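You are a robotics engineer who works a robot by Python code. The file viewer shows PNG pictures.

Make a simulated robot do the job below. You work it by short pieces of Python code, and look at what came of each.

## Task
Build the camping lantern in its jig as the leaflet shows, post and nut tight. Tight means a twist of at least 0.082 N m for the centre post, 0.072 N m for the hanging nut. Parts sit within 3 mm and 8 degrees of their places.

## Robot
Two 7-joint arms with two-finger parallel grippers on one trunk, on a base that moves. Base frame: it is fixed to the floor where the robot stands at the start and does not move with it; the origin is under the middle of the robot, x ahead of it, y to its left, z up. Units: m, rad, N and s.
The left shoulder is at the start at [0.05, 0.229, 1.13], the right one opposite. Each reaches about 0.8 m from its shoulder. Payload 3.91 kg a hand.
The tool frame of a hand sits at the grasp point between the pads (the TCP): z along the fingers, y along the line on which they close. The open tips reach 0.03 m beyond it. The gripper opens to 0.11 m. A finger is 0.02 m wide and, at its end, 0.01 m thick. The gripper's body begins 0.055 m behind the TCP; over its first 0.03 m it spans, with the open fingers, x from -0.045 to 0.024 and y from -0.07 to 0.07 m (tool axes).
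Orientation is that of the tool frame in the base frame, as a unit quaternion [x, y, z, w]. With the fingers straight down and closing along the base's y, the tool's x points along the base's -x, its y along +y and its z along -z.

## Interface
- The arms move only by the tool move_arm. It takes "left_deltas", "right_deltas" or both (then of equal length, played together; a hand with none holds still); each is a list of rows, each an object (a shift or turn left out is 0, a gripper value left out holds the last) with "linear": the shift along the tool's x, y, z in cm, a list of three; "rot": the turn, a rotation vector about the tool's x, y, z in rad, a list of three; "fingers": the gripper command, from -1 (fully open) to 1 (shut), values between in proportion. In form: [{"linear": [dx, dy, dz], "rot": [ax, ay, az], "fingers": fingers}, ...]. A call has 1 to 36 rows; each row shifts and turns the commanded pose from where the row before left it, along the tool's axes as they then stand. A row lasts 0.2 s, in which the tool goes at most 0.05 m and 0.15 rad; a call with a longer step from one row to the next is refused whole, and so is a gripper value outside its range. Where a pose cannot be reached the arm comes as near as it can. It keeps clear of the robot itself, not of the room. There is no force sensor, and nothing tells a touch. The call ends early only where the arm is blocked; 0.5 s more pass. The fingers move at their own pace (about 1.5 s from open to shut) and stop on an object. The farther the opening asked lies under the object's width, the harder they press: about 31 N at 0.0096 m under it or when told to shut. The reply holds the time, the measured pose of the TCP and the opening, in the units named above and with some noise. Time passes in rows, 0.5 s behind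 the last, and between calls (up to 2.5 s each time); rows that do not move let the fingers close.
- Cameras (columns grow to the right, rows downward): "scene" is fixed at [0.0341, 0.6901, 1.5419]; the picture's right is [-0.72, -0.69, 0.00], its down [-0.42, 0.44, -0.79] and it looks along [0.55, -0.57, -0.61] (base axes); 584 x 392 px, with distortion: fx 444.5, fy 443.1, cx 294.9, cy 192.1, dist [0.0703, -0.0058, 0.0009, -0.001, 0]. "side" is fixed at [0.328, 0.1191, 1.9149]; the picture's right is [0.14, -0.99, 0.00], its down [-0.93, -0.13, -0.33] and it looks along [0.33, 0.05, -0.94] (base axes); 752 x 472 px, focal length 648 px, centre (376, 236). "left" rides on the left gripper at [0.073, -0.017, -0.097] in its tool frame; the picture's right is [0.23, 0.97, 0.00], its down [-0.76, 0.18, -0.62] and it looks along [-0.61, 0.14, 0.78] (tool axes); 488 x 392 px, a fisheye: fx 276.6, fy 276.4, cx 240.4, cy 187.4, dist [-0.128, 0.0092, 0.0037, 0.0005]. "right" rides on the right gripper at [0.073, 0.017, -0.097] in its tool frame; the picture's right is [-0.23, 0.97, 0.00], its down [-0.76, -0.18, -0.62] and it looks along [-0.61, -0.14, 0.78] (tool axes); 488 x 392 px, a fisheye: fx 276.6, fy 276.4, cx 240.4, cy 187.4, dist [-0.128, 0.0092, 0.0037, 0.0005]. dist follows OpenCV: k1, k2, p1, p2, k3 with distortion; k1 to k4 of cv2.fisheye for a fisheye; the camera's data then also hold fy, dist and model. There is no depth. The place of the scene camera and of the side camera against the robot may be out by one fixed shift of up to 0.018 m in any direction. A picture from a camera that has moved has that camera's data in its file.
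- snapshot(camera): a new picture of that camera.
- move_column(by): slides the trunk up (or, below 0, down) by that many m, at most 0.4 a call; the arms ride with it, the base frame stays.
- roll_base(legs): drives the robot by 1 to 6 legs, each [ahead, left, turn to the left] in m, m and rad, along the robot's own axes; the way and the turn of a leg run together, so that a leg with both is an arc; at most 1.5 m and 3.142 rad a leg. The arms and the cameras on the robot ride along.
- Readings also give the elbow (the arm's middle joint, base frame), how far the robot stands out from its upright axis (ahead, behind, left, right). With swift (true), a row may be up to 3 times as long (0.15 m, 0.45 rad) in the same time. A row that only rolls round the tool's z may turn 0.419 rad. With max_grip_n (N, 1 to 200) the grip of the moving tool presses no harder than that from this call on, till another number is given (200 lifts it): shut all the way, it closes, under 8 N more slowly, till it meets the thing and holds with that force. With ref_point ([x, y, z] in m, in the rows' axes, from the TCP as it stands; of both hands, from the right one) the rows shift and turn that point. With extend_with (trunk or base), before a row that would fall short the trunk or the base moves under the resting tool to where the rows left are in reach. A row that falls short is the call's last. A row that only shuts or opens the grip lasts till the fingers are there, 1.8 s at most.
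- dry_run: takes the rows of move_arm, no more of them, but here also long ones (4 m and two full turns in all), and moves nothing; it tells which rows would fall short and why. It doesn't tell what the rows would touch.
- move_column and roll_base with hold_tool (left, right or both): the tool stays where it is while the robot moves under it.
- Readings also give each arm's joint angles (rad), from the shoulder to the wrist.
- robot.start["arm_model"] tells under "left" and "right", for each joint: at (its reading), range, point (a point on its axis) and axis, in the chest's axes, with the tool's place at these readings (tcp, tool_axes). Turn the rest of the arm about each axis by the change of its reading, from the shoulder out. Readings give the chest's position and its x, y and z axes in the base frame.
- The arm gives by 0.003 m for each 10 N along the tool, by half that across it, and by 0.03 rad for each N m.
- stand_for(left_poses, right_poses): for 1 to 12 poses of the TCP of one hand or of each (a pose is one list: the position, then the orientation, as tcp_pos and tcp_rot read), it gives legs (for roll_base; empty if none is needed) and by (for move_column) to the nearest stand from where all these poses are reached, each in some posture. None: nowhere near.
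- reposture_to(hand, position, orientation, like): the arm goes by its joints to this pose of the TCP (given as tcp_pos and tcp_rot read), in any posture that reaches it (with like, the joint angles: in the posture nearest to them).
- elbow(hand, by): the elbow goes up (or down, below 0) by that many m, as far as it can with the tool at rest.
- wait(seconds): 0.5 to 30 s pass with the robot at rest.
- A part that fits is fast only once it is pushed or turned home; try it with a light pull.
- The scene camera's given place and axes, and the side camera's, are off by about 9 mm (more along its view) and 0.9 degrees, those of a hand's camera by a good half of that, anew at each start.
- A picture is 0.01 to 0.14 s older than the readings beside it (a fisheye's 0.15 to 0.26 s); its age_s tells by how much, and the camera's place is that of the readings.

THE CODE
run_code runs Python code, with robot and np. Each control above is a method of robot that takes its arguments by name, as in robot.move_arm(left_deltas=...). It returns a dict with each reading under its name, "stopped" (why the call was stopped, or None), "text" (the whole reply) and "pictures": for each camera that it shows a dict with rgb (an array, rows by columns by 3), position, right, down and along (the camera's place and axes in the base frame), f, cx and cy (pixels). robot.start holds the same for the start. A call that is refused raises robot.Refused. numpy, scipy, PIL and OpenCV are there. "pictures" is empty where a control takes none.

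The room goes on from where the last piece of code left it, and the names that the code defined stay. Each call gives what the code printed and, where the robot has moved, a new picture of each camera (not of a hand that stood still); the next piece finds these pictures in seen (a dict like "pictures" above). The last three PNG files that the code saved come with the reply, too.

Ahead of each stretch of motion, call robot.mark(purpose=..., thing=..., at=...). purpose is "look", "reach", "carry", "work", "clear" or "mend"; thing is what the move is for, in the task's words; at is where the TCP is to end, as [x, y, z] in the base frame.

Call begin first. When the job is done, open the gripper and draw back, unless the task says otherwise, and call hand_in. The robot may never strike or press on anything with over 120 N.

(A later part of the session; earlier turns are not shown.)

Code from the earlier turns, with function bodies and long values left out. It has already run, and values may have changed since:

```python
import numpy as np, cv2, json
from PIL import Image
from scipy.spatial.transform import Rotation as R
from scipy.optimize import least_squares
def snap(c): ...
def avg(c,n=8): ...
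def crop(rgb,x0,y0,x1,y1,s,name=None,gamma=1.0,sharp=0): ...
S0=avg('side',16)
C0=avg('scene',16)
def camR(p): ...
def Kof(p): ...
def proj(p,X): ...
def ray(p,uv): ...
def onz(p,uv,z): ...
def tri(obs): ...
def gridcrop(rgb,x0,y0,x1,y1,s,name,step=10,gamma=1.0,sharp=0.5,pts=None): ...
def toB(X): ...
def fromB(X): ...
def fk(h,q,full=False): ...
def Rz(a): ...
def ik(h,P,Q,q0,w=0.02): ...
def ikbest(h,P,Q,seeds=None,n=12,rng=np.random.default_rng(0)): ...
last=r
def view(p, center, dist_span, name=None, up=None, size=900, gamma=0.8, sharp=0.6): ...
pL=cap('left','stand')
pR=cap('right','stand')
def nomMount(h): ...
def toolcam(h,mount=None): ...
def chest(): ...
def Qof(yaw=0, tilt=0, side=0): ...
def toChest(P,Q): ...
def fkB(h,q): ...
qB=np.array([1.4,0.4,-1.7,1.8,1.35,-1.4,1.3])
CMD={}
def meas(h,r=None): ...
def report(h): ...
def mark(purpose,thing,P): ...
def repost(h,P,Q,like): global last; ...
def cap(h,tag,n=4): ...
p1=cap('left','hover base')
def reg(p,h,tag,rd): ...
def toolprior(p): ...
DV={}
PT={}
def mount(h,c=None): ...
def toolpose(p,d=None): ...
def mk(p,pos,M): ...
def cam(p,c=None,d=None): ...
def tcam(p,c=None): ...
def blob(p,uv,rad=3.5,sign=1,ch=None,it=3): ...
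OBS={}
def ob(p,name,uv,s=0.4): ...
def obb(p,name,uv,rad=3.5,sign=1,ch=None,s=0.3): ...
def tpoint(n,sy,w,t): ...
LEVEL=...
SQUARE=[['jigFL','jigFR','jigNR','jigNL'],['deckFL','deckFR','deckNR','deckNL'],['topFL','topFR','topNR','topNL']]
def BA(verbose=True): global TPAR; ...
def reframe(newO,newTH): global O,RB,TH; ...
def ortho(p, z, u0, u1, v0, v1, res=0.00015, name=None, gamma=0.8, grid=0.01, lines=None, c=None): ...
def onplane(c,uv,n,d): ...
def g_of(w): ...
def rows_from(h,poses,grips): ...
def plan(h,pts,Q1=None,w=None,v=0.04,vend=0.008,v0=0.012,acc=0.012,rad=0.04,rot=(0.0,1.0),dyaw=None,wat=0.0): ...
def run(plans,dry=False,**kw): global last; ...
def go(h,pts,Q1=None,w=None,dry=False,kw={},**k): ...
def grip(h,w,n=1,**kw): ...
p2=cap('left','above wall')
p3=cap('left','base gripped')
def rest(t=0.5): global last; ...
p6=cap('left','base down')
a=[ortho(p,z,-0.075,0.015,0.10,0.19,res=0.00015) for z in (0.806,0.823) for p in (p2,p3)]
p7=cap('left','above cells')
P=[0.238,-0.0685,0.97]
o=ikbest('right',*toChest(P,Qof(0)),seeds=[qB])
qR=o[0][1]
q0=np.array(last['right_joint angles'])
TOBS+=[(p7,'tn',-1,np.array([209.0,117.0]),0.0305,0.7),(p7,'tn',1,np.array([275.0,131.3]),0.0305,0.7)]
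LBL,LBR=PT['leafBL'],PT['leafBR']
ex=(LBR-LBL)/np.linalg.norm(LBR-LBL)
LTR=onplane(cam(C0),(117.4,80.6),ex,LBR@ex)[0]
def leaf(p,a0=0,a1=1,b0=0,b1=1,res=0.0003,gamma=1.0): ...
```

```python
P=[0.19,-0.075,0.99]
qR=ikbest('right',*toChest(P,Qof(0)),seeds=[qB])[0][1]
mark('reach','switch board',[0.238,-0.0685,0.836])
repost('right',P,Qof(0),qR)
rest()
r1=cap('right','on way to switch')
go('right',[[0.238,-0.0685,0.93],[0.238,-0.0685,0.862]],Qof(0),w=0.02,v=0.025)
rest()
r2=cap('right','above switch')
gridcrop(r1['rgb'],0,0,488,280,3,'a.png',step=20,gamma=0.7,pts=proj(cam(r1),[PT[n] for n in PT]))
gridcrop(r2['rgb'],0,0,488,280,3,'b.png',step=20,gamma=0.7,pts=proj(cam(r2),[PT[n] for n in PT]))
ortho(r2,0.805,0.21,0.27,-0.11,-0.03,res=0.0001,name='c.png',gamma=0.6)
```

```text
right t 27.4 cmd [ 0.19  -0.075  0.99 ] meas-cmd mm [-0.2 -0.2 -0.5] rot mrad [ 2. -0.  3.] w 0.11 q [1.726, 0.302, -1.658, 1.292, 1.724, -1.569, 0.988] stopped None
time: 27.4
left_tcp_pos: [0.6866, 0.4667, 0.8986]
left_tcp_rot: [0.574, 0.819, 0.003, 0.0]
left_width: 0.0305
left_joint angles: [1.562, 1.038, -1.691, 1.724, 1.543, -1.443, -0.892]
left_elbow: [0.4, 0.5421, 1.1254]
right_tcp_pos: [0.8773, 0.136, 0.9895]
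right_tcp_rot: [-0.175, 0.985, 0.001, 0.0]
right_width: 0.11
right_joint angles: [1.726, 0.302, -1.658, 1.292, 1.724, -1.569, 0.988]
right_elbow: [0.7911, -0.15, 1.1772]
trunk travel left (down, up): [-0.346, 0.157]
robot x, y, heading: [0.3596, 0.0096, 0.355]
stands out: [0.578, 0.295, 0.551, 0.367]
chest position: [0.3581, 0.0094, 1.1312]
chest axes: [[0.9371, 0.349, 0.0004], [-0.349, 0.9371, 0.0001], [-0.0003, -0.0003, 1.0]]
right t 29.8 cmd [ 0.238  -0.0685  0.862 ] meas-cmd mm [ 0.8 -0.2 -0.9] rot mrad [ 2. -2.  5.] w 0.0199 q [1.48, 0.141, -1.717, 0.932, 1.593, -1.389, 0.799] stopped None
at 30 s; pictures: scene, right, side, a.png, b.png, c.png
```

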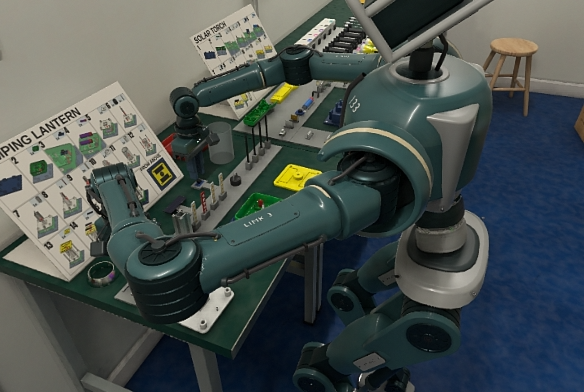

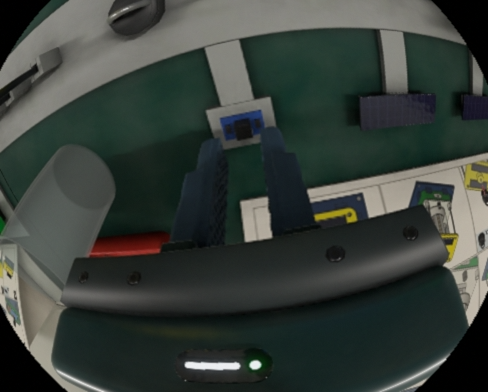

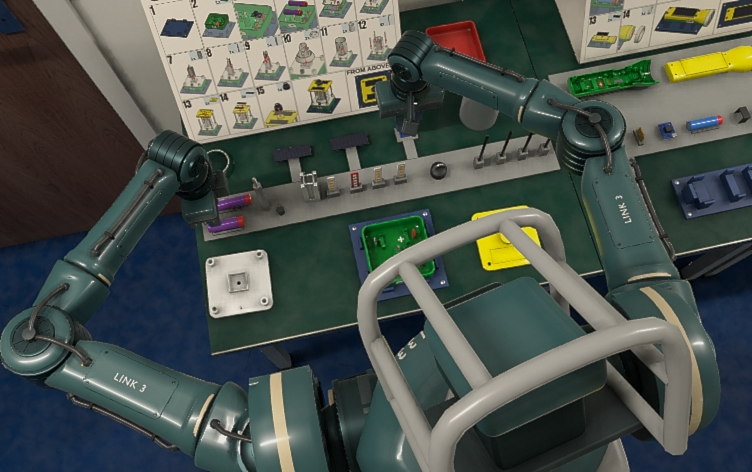

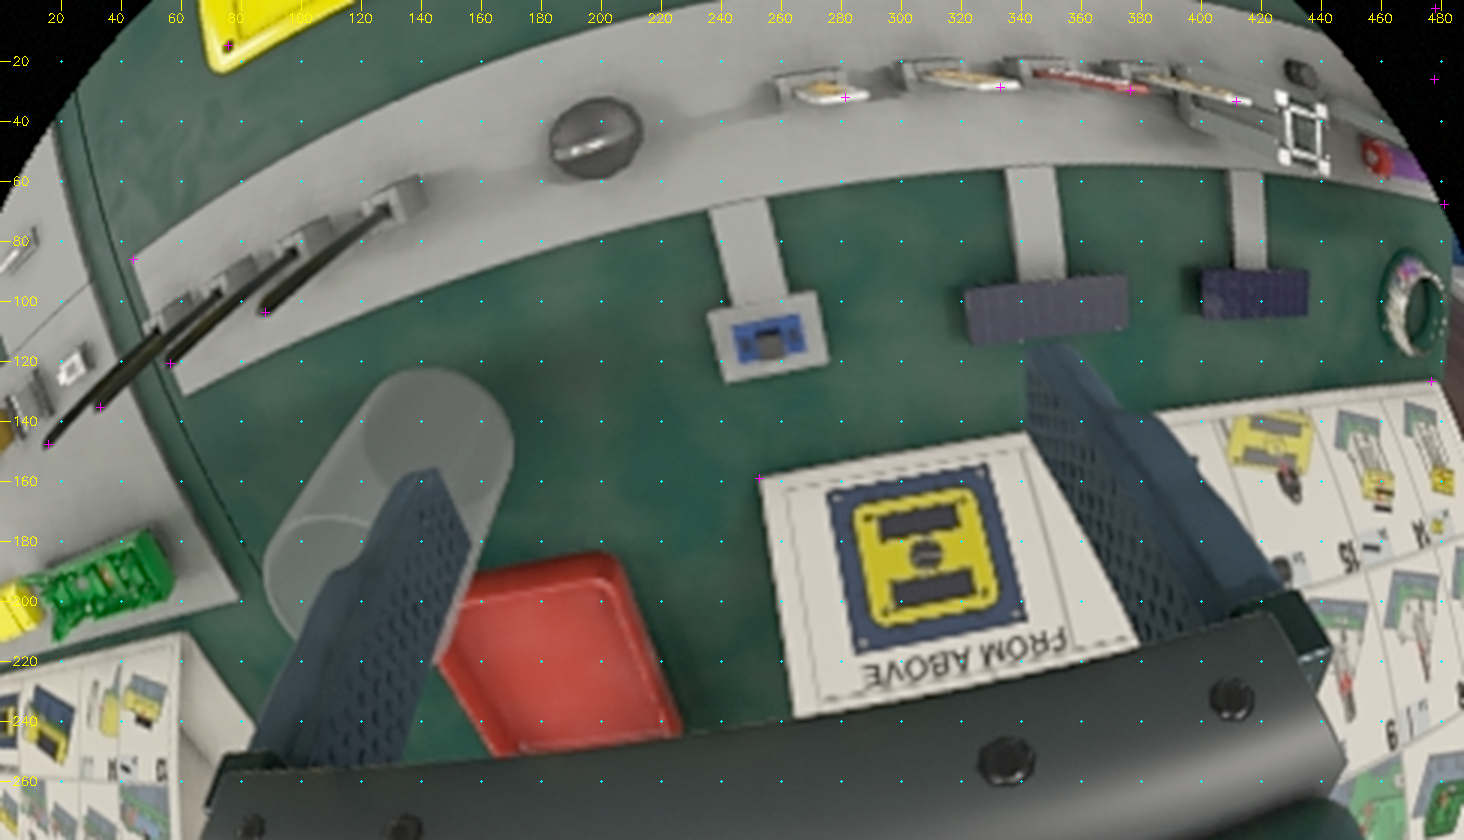

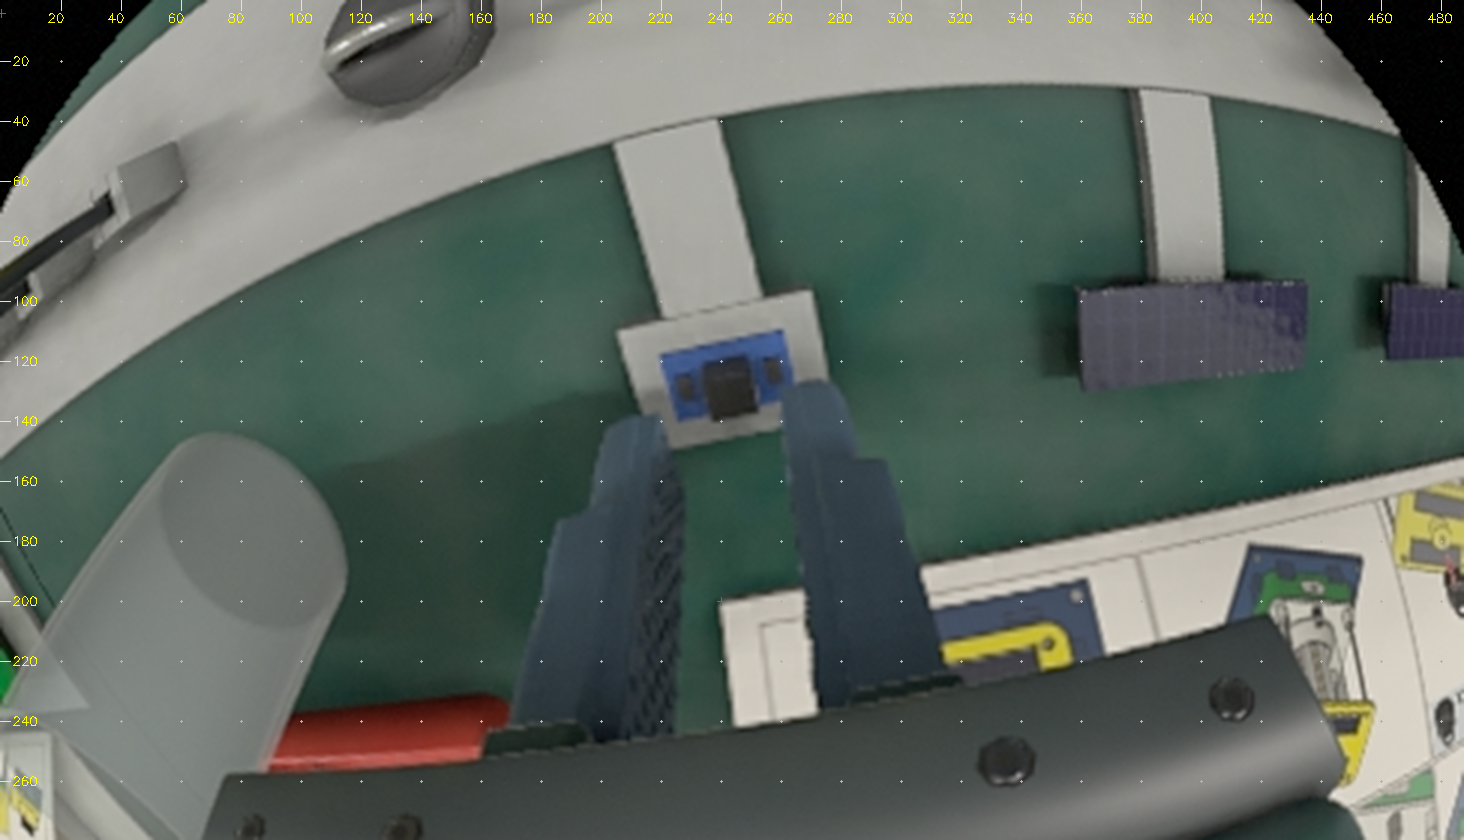

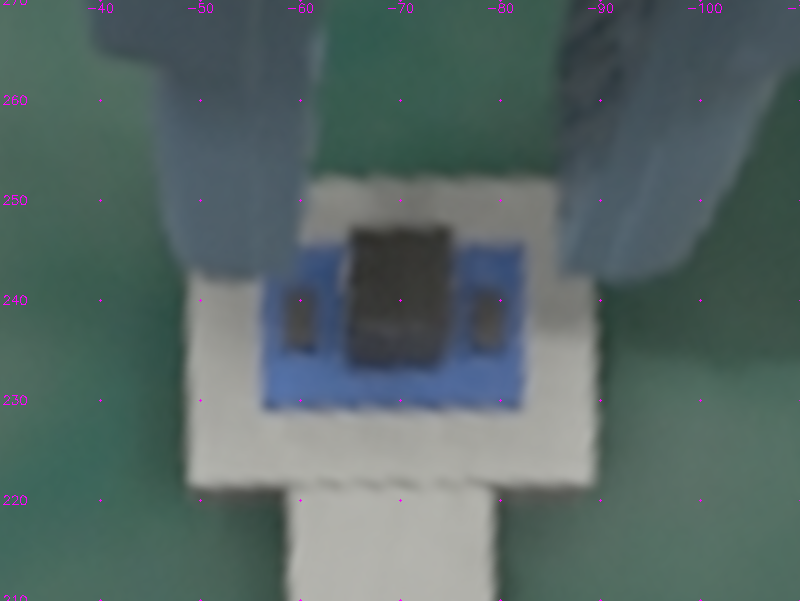

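```python
def corner(p,uv,w=3):
    g=np.asarray(p['rgb'],np.float32).mean(2); S=4; x0,y0=int(uv[0])-12,int(uv[1])-12
    pad=cv2.copyMakeBorder(g,16,16,16,16,cv2.BORDER_REPLICATE)
    a=cv2.resize(pad[y0+16:y0+41,x0+16:x0+41],None,fx=S,fy=S,interpolation=cv2.INTER_CUBIC)
    c=np.array([[[(uv[0]-x0+.5)*S-.5,(uv[1]-y0+.5)*S-.5]]],np.float32)
    c=cv2.cornerSubPix(a,c,(w*S,w*S),(S,S),(3,40,0.01))[0,0]
    q=np.array([(c[0]+.5)/S-.5+x0,(c[1]+.5)/S-.5+y0]); return q if np.linalg.norm(q-uv)<2 else np.array(uv,float)
def obc(p,n,uv,s=0.5,w=3):
    q=corner(p,np.array(uv,float),w); ob(p,n,q,s); return q
for k,uv in dict(padNR=(235,103.3),padNL=(271.7,96.7),padFR=(241.7,127.3),padFL=(276.3,120),leafBR=(252.3,158.5),matNR=(44,86),matFR=(61.5,131.7),t1R=(235.7,69.3),t1L=(255.3,65),t2R=(334,55.5),t2L=(351.7,54.7),p2NR=(321,95.7),p2NL=(375,90.7),p2FL=(375.5,110),p2FR=(323.3,114.5),p1NR=(400,89.7),p1FR=(401,106),p1NL=(435.5,89.7),p1FL=(435.7,104.5)).items(): obc(r1,k,uv)
obb(r1,'topFR',(76,15),3,-1,1)
for k,uv in dict(rod1=(88,103),rod2=(57,120.3),rod3=(33.3,134.7),rod4=(16,147)).items(): ob(r1,k,uv,0.8)
for k,uv in dict(padNR=(205,109.5),padNL=(270.3,95.7),leafBR=(239.3,200.3),t1R=(204,47.3),t1L=(239.5,39),t2R=(379.3,29),t2L=(402.7,31),p2NR=(359,96),p2NL=(435.3,93),p2FL=(434,122.3),p2FR=(360.7,130),p1NR=(461.5,94),p1FR=(461.7,119.3)).items(): obc(r2,k,uv)
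for k,uv in dict(padNR=(417.7,137.3),padNL=(396.7,141.7),padFR=(414.3,123.5),padFL=(393.3,127.7),matFR=(547.3,131.3),p1NL=(275,160.7),p1NR=(311,154.3),p1FR=(308.7,143.5),p1FL=(272.7,150),p2NL=(332,150),p2FL=(329.8,139)).items(): obc(S0,k,uv,0.5,2)
obc(pR,'matFR',(275.7,176.7))
TOBS+=[(r2,'tn',-1,np.array([218.7,137.7]),0.0199,0.7),(r2,'tn',1,np.array([260.0,128.0]),0.0199,0.7)]
LEVEL+=[(['padNR','padNL','padFR','padFL'],2e-4),(['p1NR','p1NL','p1FR','p1FL','p2NR','p2NL','p2FR','p2FL'],3e-4),(['matFL','matFR','t1R','t1L','t2R','t2L'],3e-4)]
BA()
for n in PT:
    if n[:2] in('pa','p1','p2','ma','t1','ro','le'): print(n,np.round(PT[n]*1e3,1))
def tri2(*a): 
    X,e=tri([(cam(p),np.array(uv,float)) for p,uv in a]); print(np.round(X*1e3,1),e); return X
b1=tri2((r1,corner(r1,(243.3,108.3),2)),(r2,corner(r2,(219.3,117.5))),(S0,(413.6,135.6)))
b2=tri2((r1,corner(r1,(267,104),2)),(r2,corner(r2,(261,109))),(S0,(400.2,137.8)))
a=[ortho(p,z,0.22,0.26,-0.095,-0.045,res=0.0001,gamma=0.6) for z in (0.806,0.814) for p in (r1,r2,S0)]
Image.fromarray(np.vstack([np.hstack(a[:3]),np.hstack(a[3:])])).save('a.png')
print(toolpose(r2)[0]-CMD['right'][0])
```

```text
cost 60.24837069623391 336
left [ -8.1   1.    6.9 -10.3  -3.2 -11.5] [0.4 0.2 0.7 1.4 1.9 1.4]
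right [ 1.2 -1.9 -3.  -4.5  0.4 -1.2] [0.4 0.3 0.7 1.5 2.  1.7]
side [-5.4  7.6 -4.8  7.  -4.1 -5.8] [3.8 3.9 2.3 3.2 3.5 1.5]
scene [  3.6  12.2  -1.6   7.5 -10.4 -14.3] [3.2 1.9 3.8 2.6 3.7 1.9]
tool [ 24.   45.8 -64.9  25.1   9.5   1.2  30. ]
tool rms [0.62, 0.29]
0 left stand rms 0.18 [ 0.1 -0.2 -0.6  0.9  1.6 -0.2] []
1 right stand rms 0.19 [ 0.2  0.3 -0.3 -0.7  0.5  0.5] []
2 left hover base rms 0.23 [ 0.9  0.1  0.1  0.7 -1.8  0.6] []
3 side start rms 0.2 [] []
4 scene start rms 0.23 [] []
5 left start rms 0.04 [-0.2  0.1 -0.2  0.4  0.8  0.1] []
7 left above wall rms 0.2 [0.  0.3 1.  0.4 0.1 0.1] []
8 left base gripped rms 0.24 [-0.2  0.  -0.2 -0.1  0.2 -0.4] []
9 left base over jig rms 0.31 [-0.5 -0.5 -0.1 -0.2  0.   0.6] []
10 right base over jig rms 0.04 [-0.  -0.  -0.1 -0.2  0.1  0.2] []
12 left base down rms 0.28 [-0.3 -0.2  0.2 -0.3  0.2 -0.4] []
13 left above cells rms 0.19 [-0.  -0.  -0.3  0.1 -0.2 -0.5] []
14 right on way to switch rms 0.32 [ 0.  -0.  -0.1 -0.5  0.1 -0.2] []
15 right above switch rms 0.31 [0.2 0.2 0.  0.6 0.  0.3] []
leafBL [300.6 337.1 802.2]
leafBR [298.2 -84.8 805.3]
led1 [138.9  90.9 885.7]
led2 [139.   49.3 885.7]
led3 [139.    7.8 885.7]
led4 [138.7 -33.9 885.7]
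matFL [181.4 336.7 804.6]
matNL [101.4 336.3 804.5]
matNR [ 102.2 -333.8  804.5]
rod1 [ 144.2 -186.3  915.6]
rod2 [ 144.4 -227.6  915.5]
rod3 [ 144.1 -269.4  915.5]
rod4 [ 144.  -311.2  915.5]
matFR [ 182.2 -333.7  804.8]
p1FL [250.  186.1 814.2]
p1FR [249.6 117.3 814.2]
p1NL [226.8 185.8 814.2]
p1NR [225.7 115.8 814. ]
p2FL [250.7  76.8 814.2]
p2FR [250.4   7.2 814.2]
p2NL [226.3  76.6 814.1]
p2NR [225.9   6.8 814.2]
padFL [252.8 -48.3 803. ]
padFR [252.9 -88.9 803. ]
padNL [222.5 -48.3 803. ]
padNR [222.6 -89.3 803. ]
t1L [181.2 -58.8 804.7]
t1R [181.2 -78.8 804.7]
[229.9 -82.2 801.7] [array([-0.3,  0. ]), array([ 0.2, -0.6]), array([-0.1, -0.2])]
[229.7 -55.8 803.4] [array([-0.1, -0.2]), array([-0.1,  0.2]), array([-0.1, -0.1])]
[ 0.0004 -0.0006 -0.0001]
at 30 s; pictures: a.png
```

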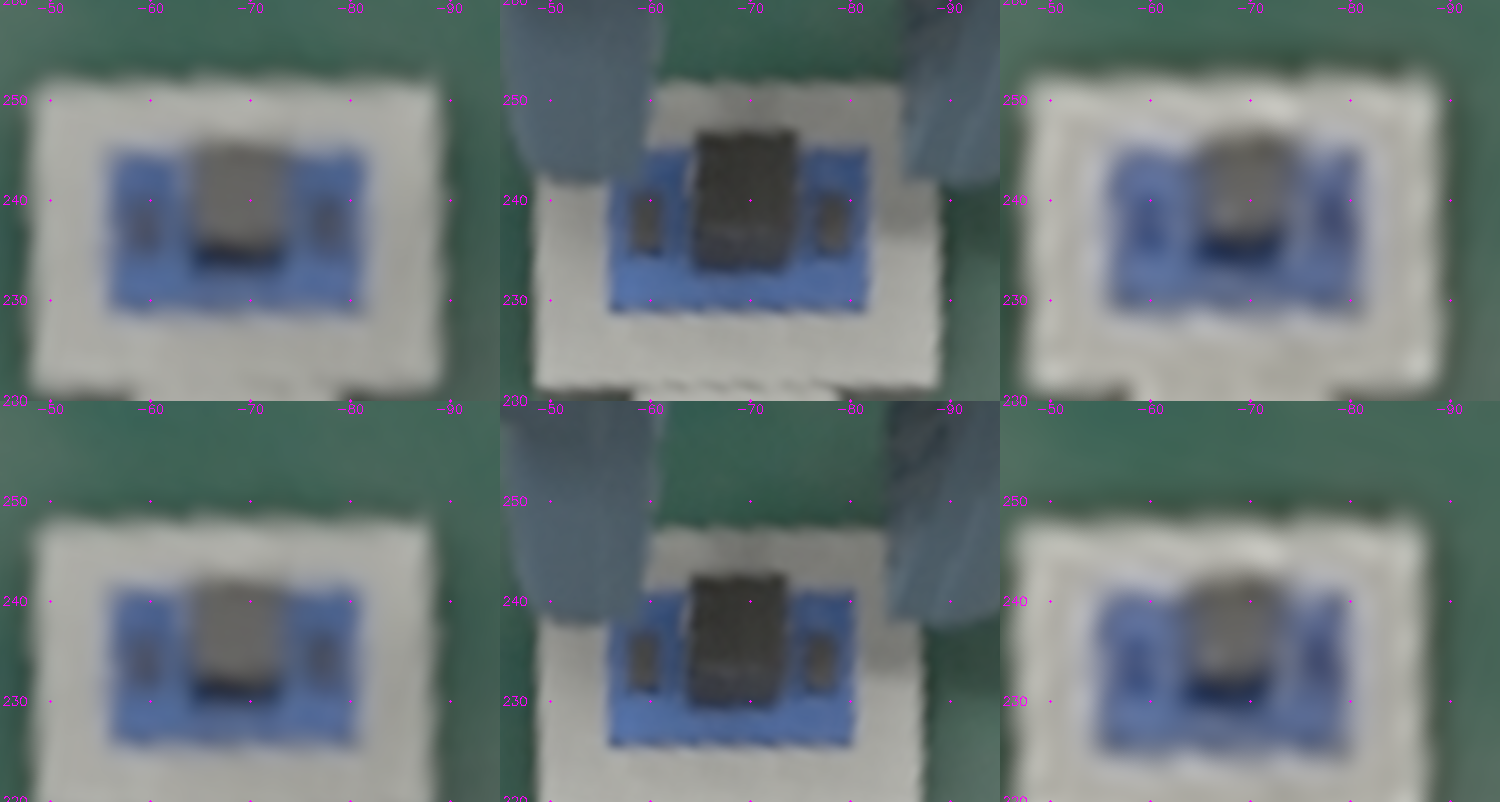

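```python
go('right',[[0.2372,-0.0683,0.838]],Qof(-0.2),v=0.012,vend=0.004)
grip('right',0)
r3=cap('right','switch gripped')
mark('carry','switch board',[0.0006,-0.0285,0.8435])
go('right',[[0.2372,-0.0683,0.95],[0.0006,-0.0285,0.95],[0.0006,-0.0285,0.866]],Qof(0),rad=0.04)
rest()
r4b=cap('right','switch over pocket')
gridcrop(r3['rgb'],180,100,300,200,8,'a.png',step=10,gamma=0.6)
gridcrop(r4b['rgb'],100,0,440,260,4,'b.png',step=20,gamma=0.7,pts=proj(cam(r4b),[PT[n] for n in SQUARE[0]]))
```

```text
right t 31.3 cmd [ 0.2372 -0.0683  0.838 ] meas-cmd mm [1.2 1.6 0.7] rot mrad [ 2. -2.  6.] w 0.0199 q [1.438, 0.126, -1.723, 0.895, 1.571, -1.358, 0.785] stopped None
right t 31.8 cmd [ 0.2372 -0.0683  0.838 ] meas-cmd mm [1.2 1.4 0.6] rot mrad [-0. -2. -4.] w 0.009 q [1.438, 0.126, -1.723, 0.895, 1.571, -1.358, 0.794] stopped None
right t 34.9 cmd [ 0.0006 -0.0285  0.866 ] meas-cmd mm [ 0.3 -0.9 -1.2] rot mrad [-1. -4.  1.] w 0.009 q [1.529, 0.321, -1.798, 1.97, 1.436, -1.368, 1.674] stopped None
at 35 s; pictures: scene, right, side, a.png, b.png
```

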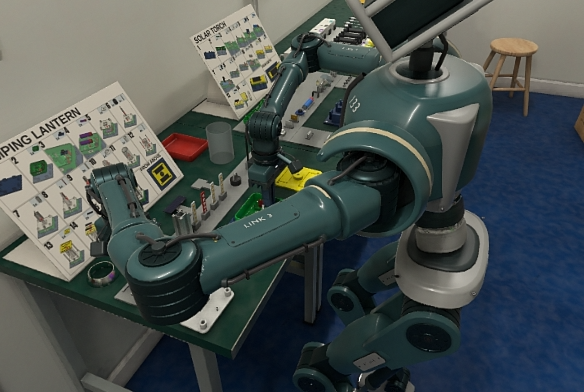

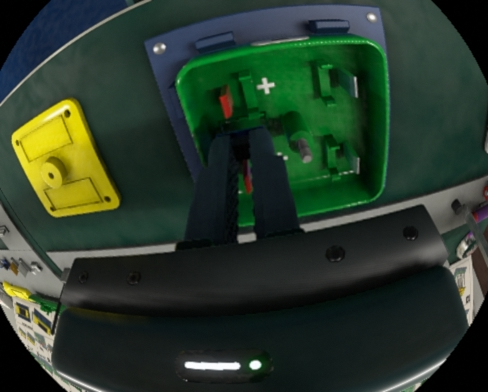

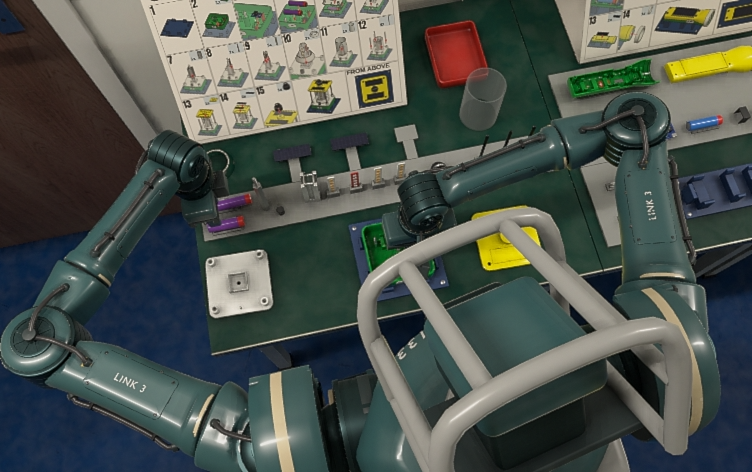

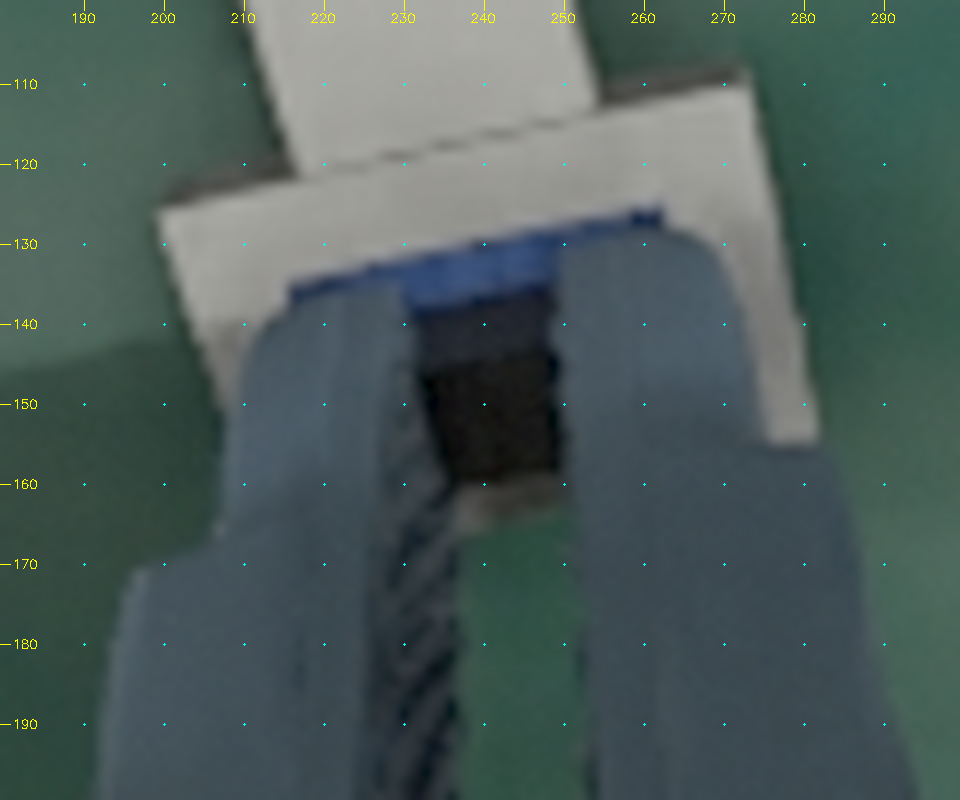

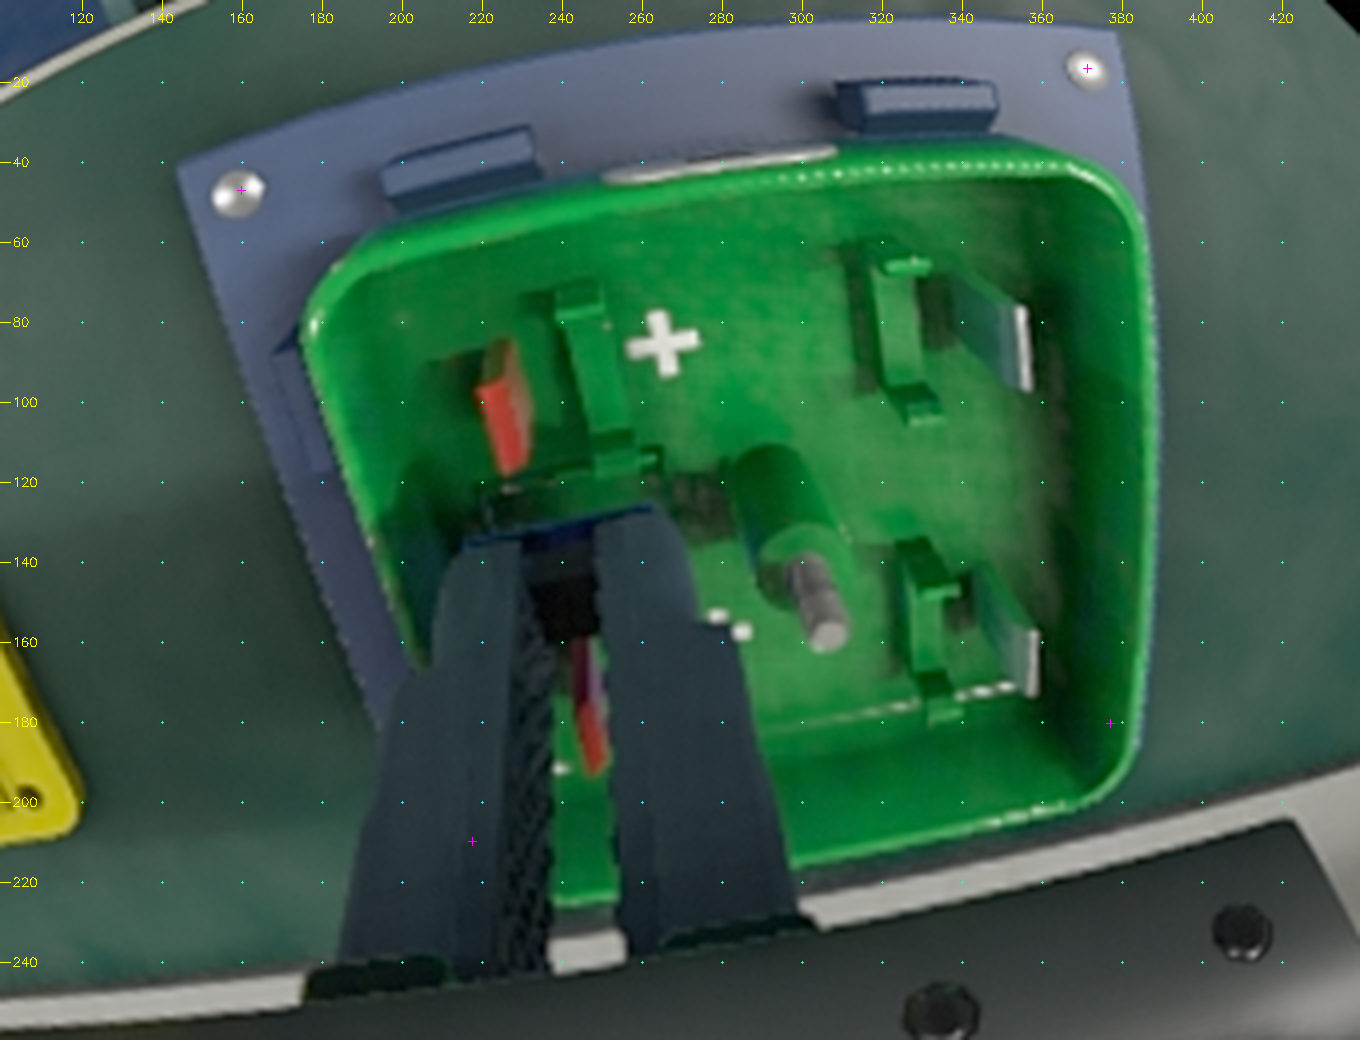

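```python
def autoob(p,names,maxd=3.0,verbose=False):
    c=cam(p)
    for n in names:
        X=PT[n]; uv=proj(c,X)[0]; sc=c['f']/np.linalg.norm(X-c['position'])
        if not(5<uv[0]<p['rgb'].shape[1]-5 and 5<uv[1]<p['rgb'].shape[0]-5): continue
        if n[:3]=='jig': q=blob(p,uv,max(2.6,sc*0.0055),1,0); s=0.45
        elif n[:3]=='plu': q=blob(p,uv,max(3,sc*0.0068),1,0); s=0.35
        elif n[:3] in('top','dec'): q=blob(p,uv,max(2.4,sc*0.0042),-1,1); s=0.45
        else: q=corner(p,uv,3 if sc>1000 else 2); s=0.5
        if np.linalg.norm(q-uv)<maxd: ob(p,n,q,s)
        print(n,np.round(q-uv,1),end='; ')
    print()
autoob(r4b,['jigNR','jigNL','topFL','topNL','topNR','topFR','topC'])
obc(r3,'padNR',(199,126)); obc(r3,'padNL',(273.3,110.3)); autoob(r3,['t1R','t1L','p2NR','p2NL','p2FR','p2FL'])
obb(r4b,'plusN2',(265.3,85),10,1,0); ob(r4b,'stud2',(306.8,158.2),0.5); obb(p6,'plusN2',(124,70.2),11,1,0); ob(p6,'stud2',(108.5,162.2),0.5)
for n,a,b in [('cNLn',(354.6,76),(211.6,83)),('cNLf',(356,96.5),(206.6,109)),('cNRn',(218.5,96.3),(65.7,71.5)),('cNRf',(225.3,118.3),(65.5,93.8)),('earLn',(326.8,65.3),(186,61.3)),('earLi',(331.3,104.3),(175.5,111)),('earRn',(245,77.5),(95.5,57))]:
    tri2((r4b,a),(p6,b))
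BA(); print(PT['plusN2'],PT['stud2'],np.mean([PT[n] for n in SQUARE[0]],0))
P,Q=toolpose(r4b); print('tool',P,P-CMD['right'][0],R.from_matrix(Q@CMD['right'][1].T).as_rotvec())
zb=toolpose(r3)[0][2]-(PT['padNR'][2]+0.0016); print('board top below tcp',zb,PT['padNR'])
print(onplane(tcam(r3),[(215.5,135.8),(262.3,125.6)],[0,0,1],zb)*1e3)
a=[ortho(p,0.8125,-0.045,0.045,-0.06,0.03,res=0.00012,gamma=0.6) for p in (p6,r4b)]
Image.fromarray(np.hstack(a)).save('a.png')
```

```text
jigNR [-1.   0.5]; jigNL [0.2 0. ]; topFL [-1.2  0.6]; topNL [-0.9  0.2]; topNR [0.3 0.1]; topFR [ 0.1 -0.1]; topC [-0.6  0.3]; 
t1R [0. 0.]; t1L [0. 0.]; p2NR [ 0.7 -1. ]; p2NL [ 0.3 -1.4]; p2FR [ 0.3 -1.4]; p2FL [0. 0.]; 
[-32.   37.6 836.2] [array([-0.1, -0.3]), array([-0.1,  0.4])]
[-19.5  37.9 834.8] [array([-0.2, -0.8]), array([-0.2,  1. ])]
[-31. -35. 833.] [array([-0. , -0.2]), array([-0. ,  0.2])]
[-18.5 -34.7 833.2] [array([-0.3, -1.2]), array([-0.3,  1.3])]
[-37.1  24.8 827.9] [array([-0.1, -0.7]), array([-0.3,  0.8])]
[-13.6  24.2 828.8] [array([-0.1, -0.5]), array([-0.1,  0.6])]
[-36.7 -19.8 827.9] [array([-0.1, -0.3]), array([-0.1,  0.3])]
cost 71.19288991654612 368
left [ -8.1   1.    6.9 -10.2  -3.1 -11.6] [0.4 0.2 0.7 1.3 1.8 1.3]
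right [ 1.2 -1.8 -3.  -3.9  0.7 -1.3] [0.4 0.2 0.7 1.3 1.9 1.5]
side [-3.7  6.7 -3.9  7.7 -2.4 -5.7] [3.6 3.8 2.2 3.1 3.4 1.4]
scene [  3.9  12.3  -1.2   7.4 -10.  -14.5] [3.1 1.9 3.8 2.5 3.6 1.8]
tool [ 24.   45.8 -64.9  25.1   9.5   1.2  30. ]
tool rms [0.63, 0.32]
0 left stand rms 0.17 [ 0.1 -0.2 -0.6  0.8  1.6 -0.4] []
1 right stand rms 0.19 [ 0.1  0.2 -0.2 -0.3  0.5  0.2] []
2 left hover base rms 0.23 [ 0.8  0.1  0.1  0.6 -1.8  0.5] []
3 side start rms 0.21 [] []
4 scene start rms 0.23 [] []
5 left start rms 0.04 [-0.2  0.1 -0.2  0.3  0.7 -0. ] []
7 left above wall rms 0.2 [0.  0.2 1.1 0.3 0.1 0. ] []
8 left base gripped rms 0.24 [-0.3 -0.  -0.2 -0.1  0.2 -0.4] []
9 left base over jig rms 0.29 [-0.5 -0.6 -0.  -0.2  0.1  0.5] []
10 right base over jig rms 0.06 [-0.   0.  -0.1 -0.1  0.1  0.1] []
12 left base down rms 0.35 [-0.1 -0.3  0.6 -0.4  0.3 -0. ] []
13 left above cells rms 0.2 [-0.  -0.  -0.3  0.  -0.2 -0.6] []
14 right on way to switch rms 0.33 [-0.  -0.  -0.1 -0.4  0.2 -0.2] []
15 right above switch rms 0.34 [ 0.1  0.3 -0.   0.7  0.1  0.6] []
16 right switch gripped rms 0.24 [ 0.3 -0.1  0.1 -0.1 -0.1 -0.5] []
17 right switch over pocket rms 0.29 [-0.2  0.3 -0.6 -0.8 -0.2  0.5] []
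[-0.0254 -0.0096  0.8122] [0.0005 0.0022 0.8557] [0.0006 0.0017 0.8089]
tool [-0.     -0.0287  0.8659] [-0.0006 -0.0002 -0.0001] [-0.0026 -0.0039  0.0002]
board top below tcp 0.03579194436521149 [ 0.2229 -0.0896  0.8012]
[[  7.7912 -13.9789  35.7919]
 [  8.1668  12.5131  35.7919]]
at 35 s; pictures: a.png
```

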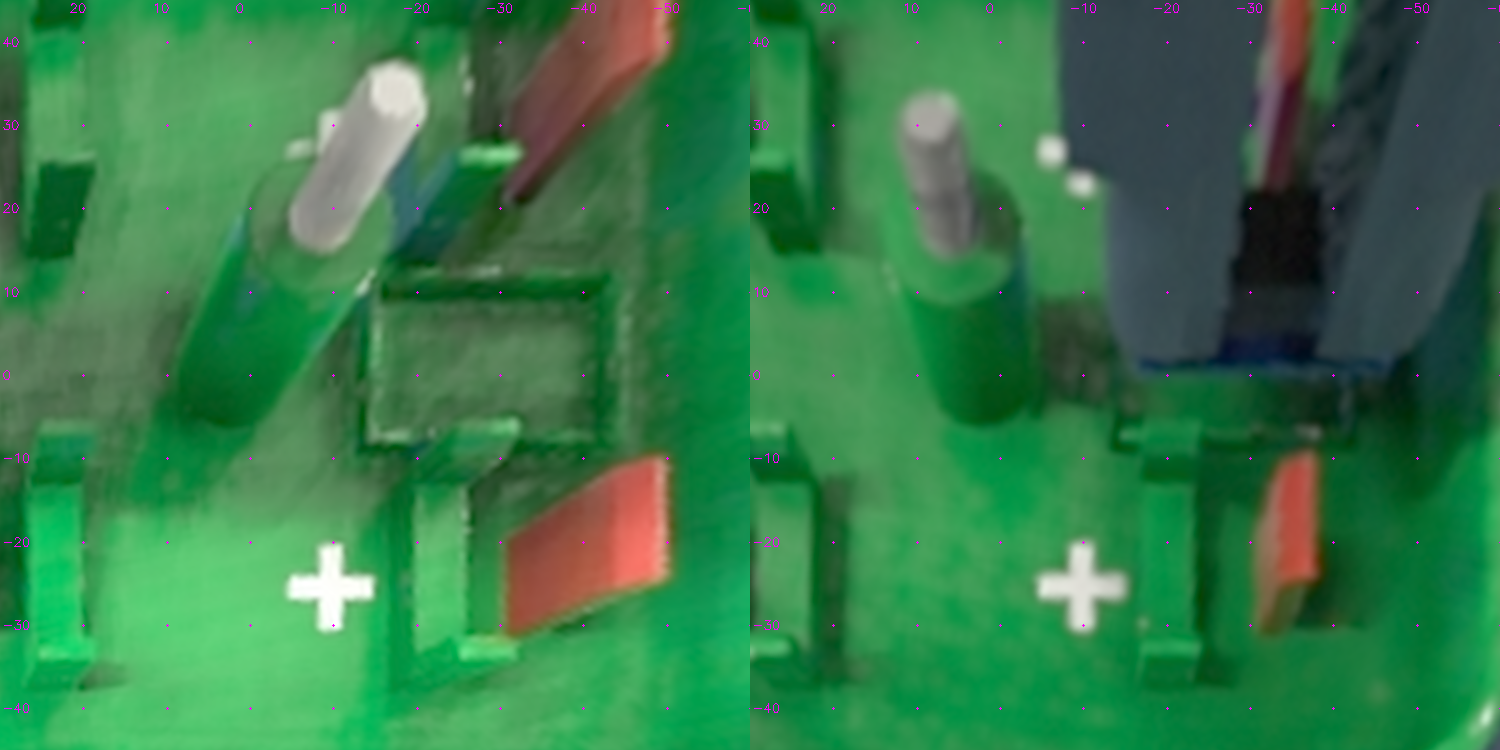

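```python
go('right',[[0.0018,-0.0278,0.8535]],Qof(0),v=0.006,v0=0.005,vend=0.004)
rest()
r5=cap('right','switch at pocket')
def loc(p,names,extra=[]):
    # pose of this view from known points (plus the readings as a prior)
    autoob(p,names)
    L=[(PT[n],)+OBS[(i,n)] for (i,n) in OBS if i==p['id'] and n in PT]+extra
    X=np.array([l[0] for l in L]);U=np.array([l[1] for l in L]);S=np.array([l[2] for l in L])
    s=least_squares(lambda d:np.r_[((proj(cam(p,None,d),X)-U)/S[:,None]).ravel(),d/np.r_[[0.0005]*3,[0.0015]*3]],np.zeros(6),x_scale=1e-3,loss='soft_l1',f_scale=2)
    DV[p['id']]=s.x; P,Q=toolpose(p)
    print('tool',np.round(P*1e3,1),'fit-cmd',np.round((P-p['cmd'][0])*1e3,1),'rot',np.round(R.from_matrix(Q@p['cmd'][1].T).as_rotvec()*1e3,1),'rms',round(float(np.sqrt(((proj(cam(p),X)-U)**2).mean())),2))
    return P,Q
loc(r5,['jigNR','jigNL','topFL','topNL','topNR','topFR','topC','plusN2'])
gridcrop(r5['rgb'],190,90,300,180,10,'a.png',step=10,gamma=0.45)
```

```text
right t 36.5 cmd [ 0.0018 -0.0278  0.8535] meas-cmd mm [-0.1  0.3 -0.8] rot mrad [-1. -4.  1.] w 0.009 q [1.506, 0.312, -1.815, 1.95, 1.41, -1.353, 1.669] stopped None
jigNR [-0.9 -0.1]; jigNL [-0.2 -0.6]; topFL [-0.9  0.2]; topNL [-0.7 -0.4]; topNR [ 0.2 -0.2]; topFR [ 0.2 -0.8]; topC [-0.4 -0.2]; plusN2 [-0.4  0. ]; 
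tool [  1.9 -27.5 853.6] fit-cmd [0.1 0.3 0.1] rot [-2.3 -4.9  0.5] rms 0.31
at 37 s; pictures: scene, right, side, a.png
```

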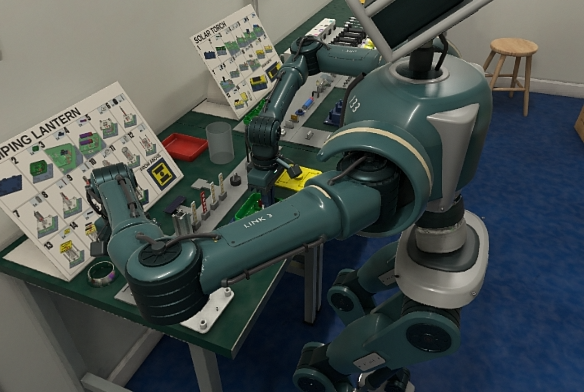

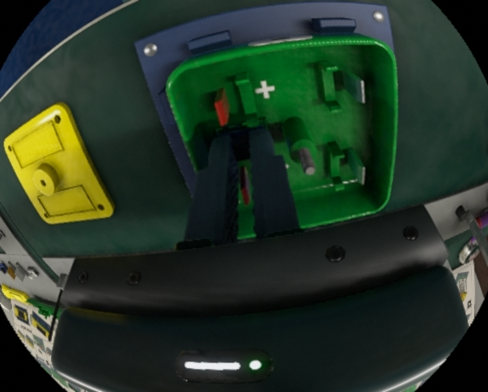

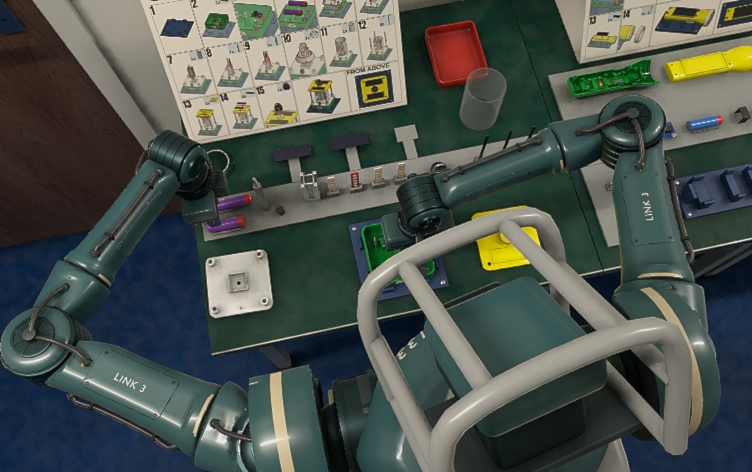

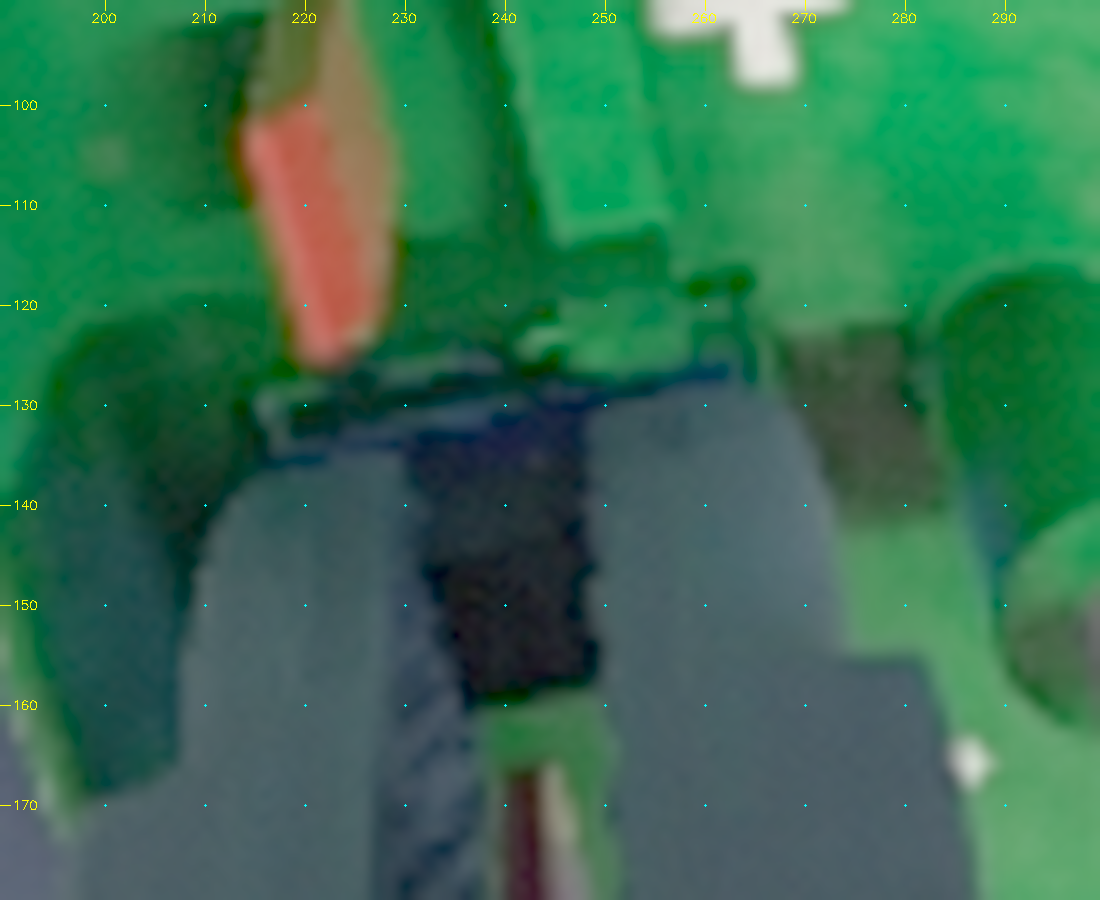

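```python
go('right',[[0.0015,-0.0279,0.8435]],Qof(0),v=0.003,v0=0.003,vend=0.002)
rest()
r6=cap('right','switch pressed')
loc(r6,['jigNR','jigNL','topFL','topNL','topNR','topFR','topC','plusN2'])
gridcrop(r6['rgb'],190,90,300,180,10,'a.png',step=10,gamma=0.45)
```

```text
right t 38.0 cmd [ 0.0015 -0.0279  0.8435] meas-cmd mm [1.4 0.4 1.9] rot mrad [-1. -6.  1.] w 0.0089 q [1.492, 0.311, -1.824, 1.943, 1.391, -1.344, 1.669] stopped None
jigNR [-2.  1.]; jigNL [-1.1 -0.1]; topFL [-1.1  0.7]; topNL [-1.   0.4]; topNR [0.4 0.4]; topFR [ 0.4 -0.3]; topC [-0.5  0.3]; plusN2 [-1.5  0.1]; 
tool [  2.4 -27.4 846.2] fit-cmd [0.9 0.5 2.7] rot [-2.1 -4.8 -0.7] rms 0.36
at 39 s; pictures: scene, right, side, a.png
```

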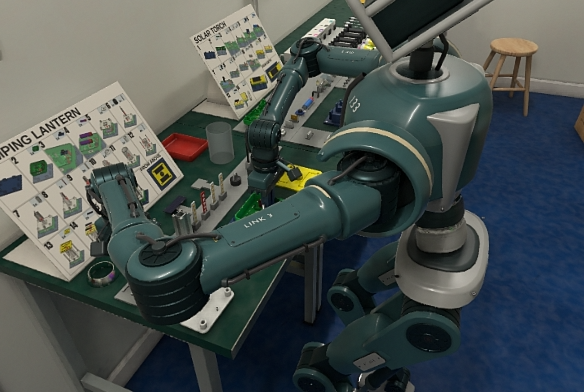

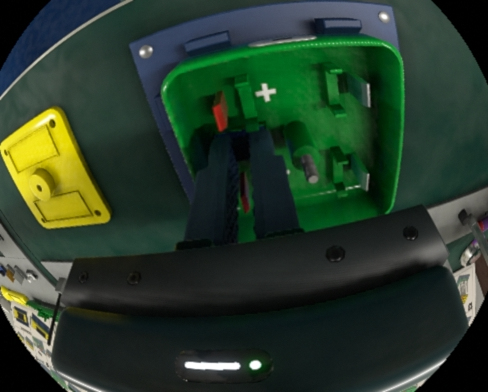

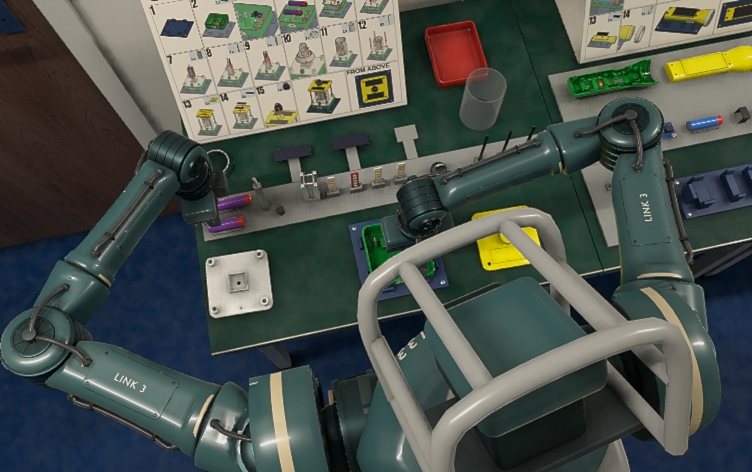

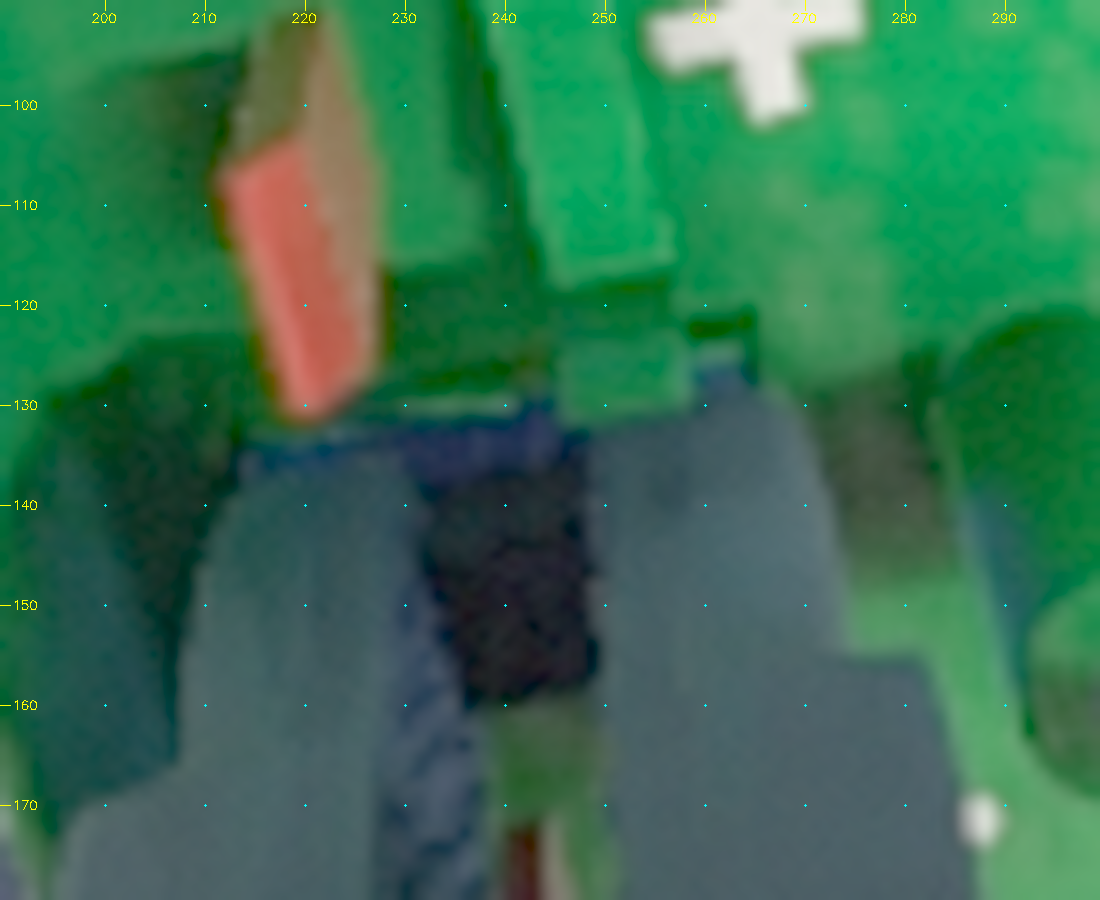

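```python
p8=cap('left','above cells 2')
loc(p8,['deckC','deckNL','deckFL','deckFR','deckNR','matNL','matFL'])
a=[ortho(p,0.8135,0.10,0.19,0.22,0.35,res=0.00016) for p in (p8,p1,pL,S0)]
Image.fromarray(np.vstack([np.hstack(a[:2]),np.hstack(a[2:])])).save('a.png')
print(np.round(PT['matNL']*1e3,1))
WR=(np.array([0.0,-0.128,0.93]),Qof(90,35))
go('right',[[0.0015,-0.0279,0.90],WR[0]],WR[1],w=0.11,wat=0.4,rot=(0.2,1),dry=True)
# cradle floor height
gridcrop(r4b['rgb'],300,50,370,120,8,'b.png',step=10,gamma=0.7); gridcrop(p6['rgb'],160,45,230,115,8,'c.png',step=10,gamma=0.9)
```

```text
deckC [-0.1 -0.1]; deckNL [-0.2  0.4]; deckFL [-0.1 -0.2]; deckFR [-0.7  0.1]; deckNR [-0.4  0.2]; matNL [-0.2  0. ]; matFL [-0.3  0.4]; 
tool [123.7 300.4 899.4] fit-cmd [ 1.2  0.4 -0.6] rot [ 3.4 -5.4  0.7] rms 0.21
[101.4 336.3 804.5]
14 rows every row is in reach
at 39 s; pictures: scene, side, a.png, b.png, c.png
```

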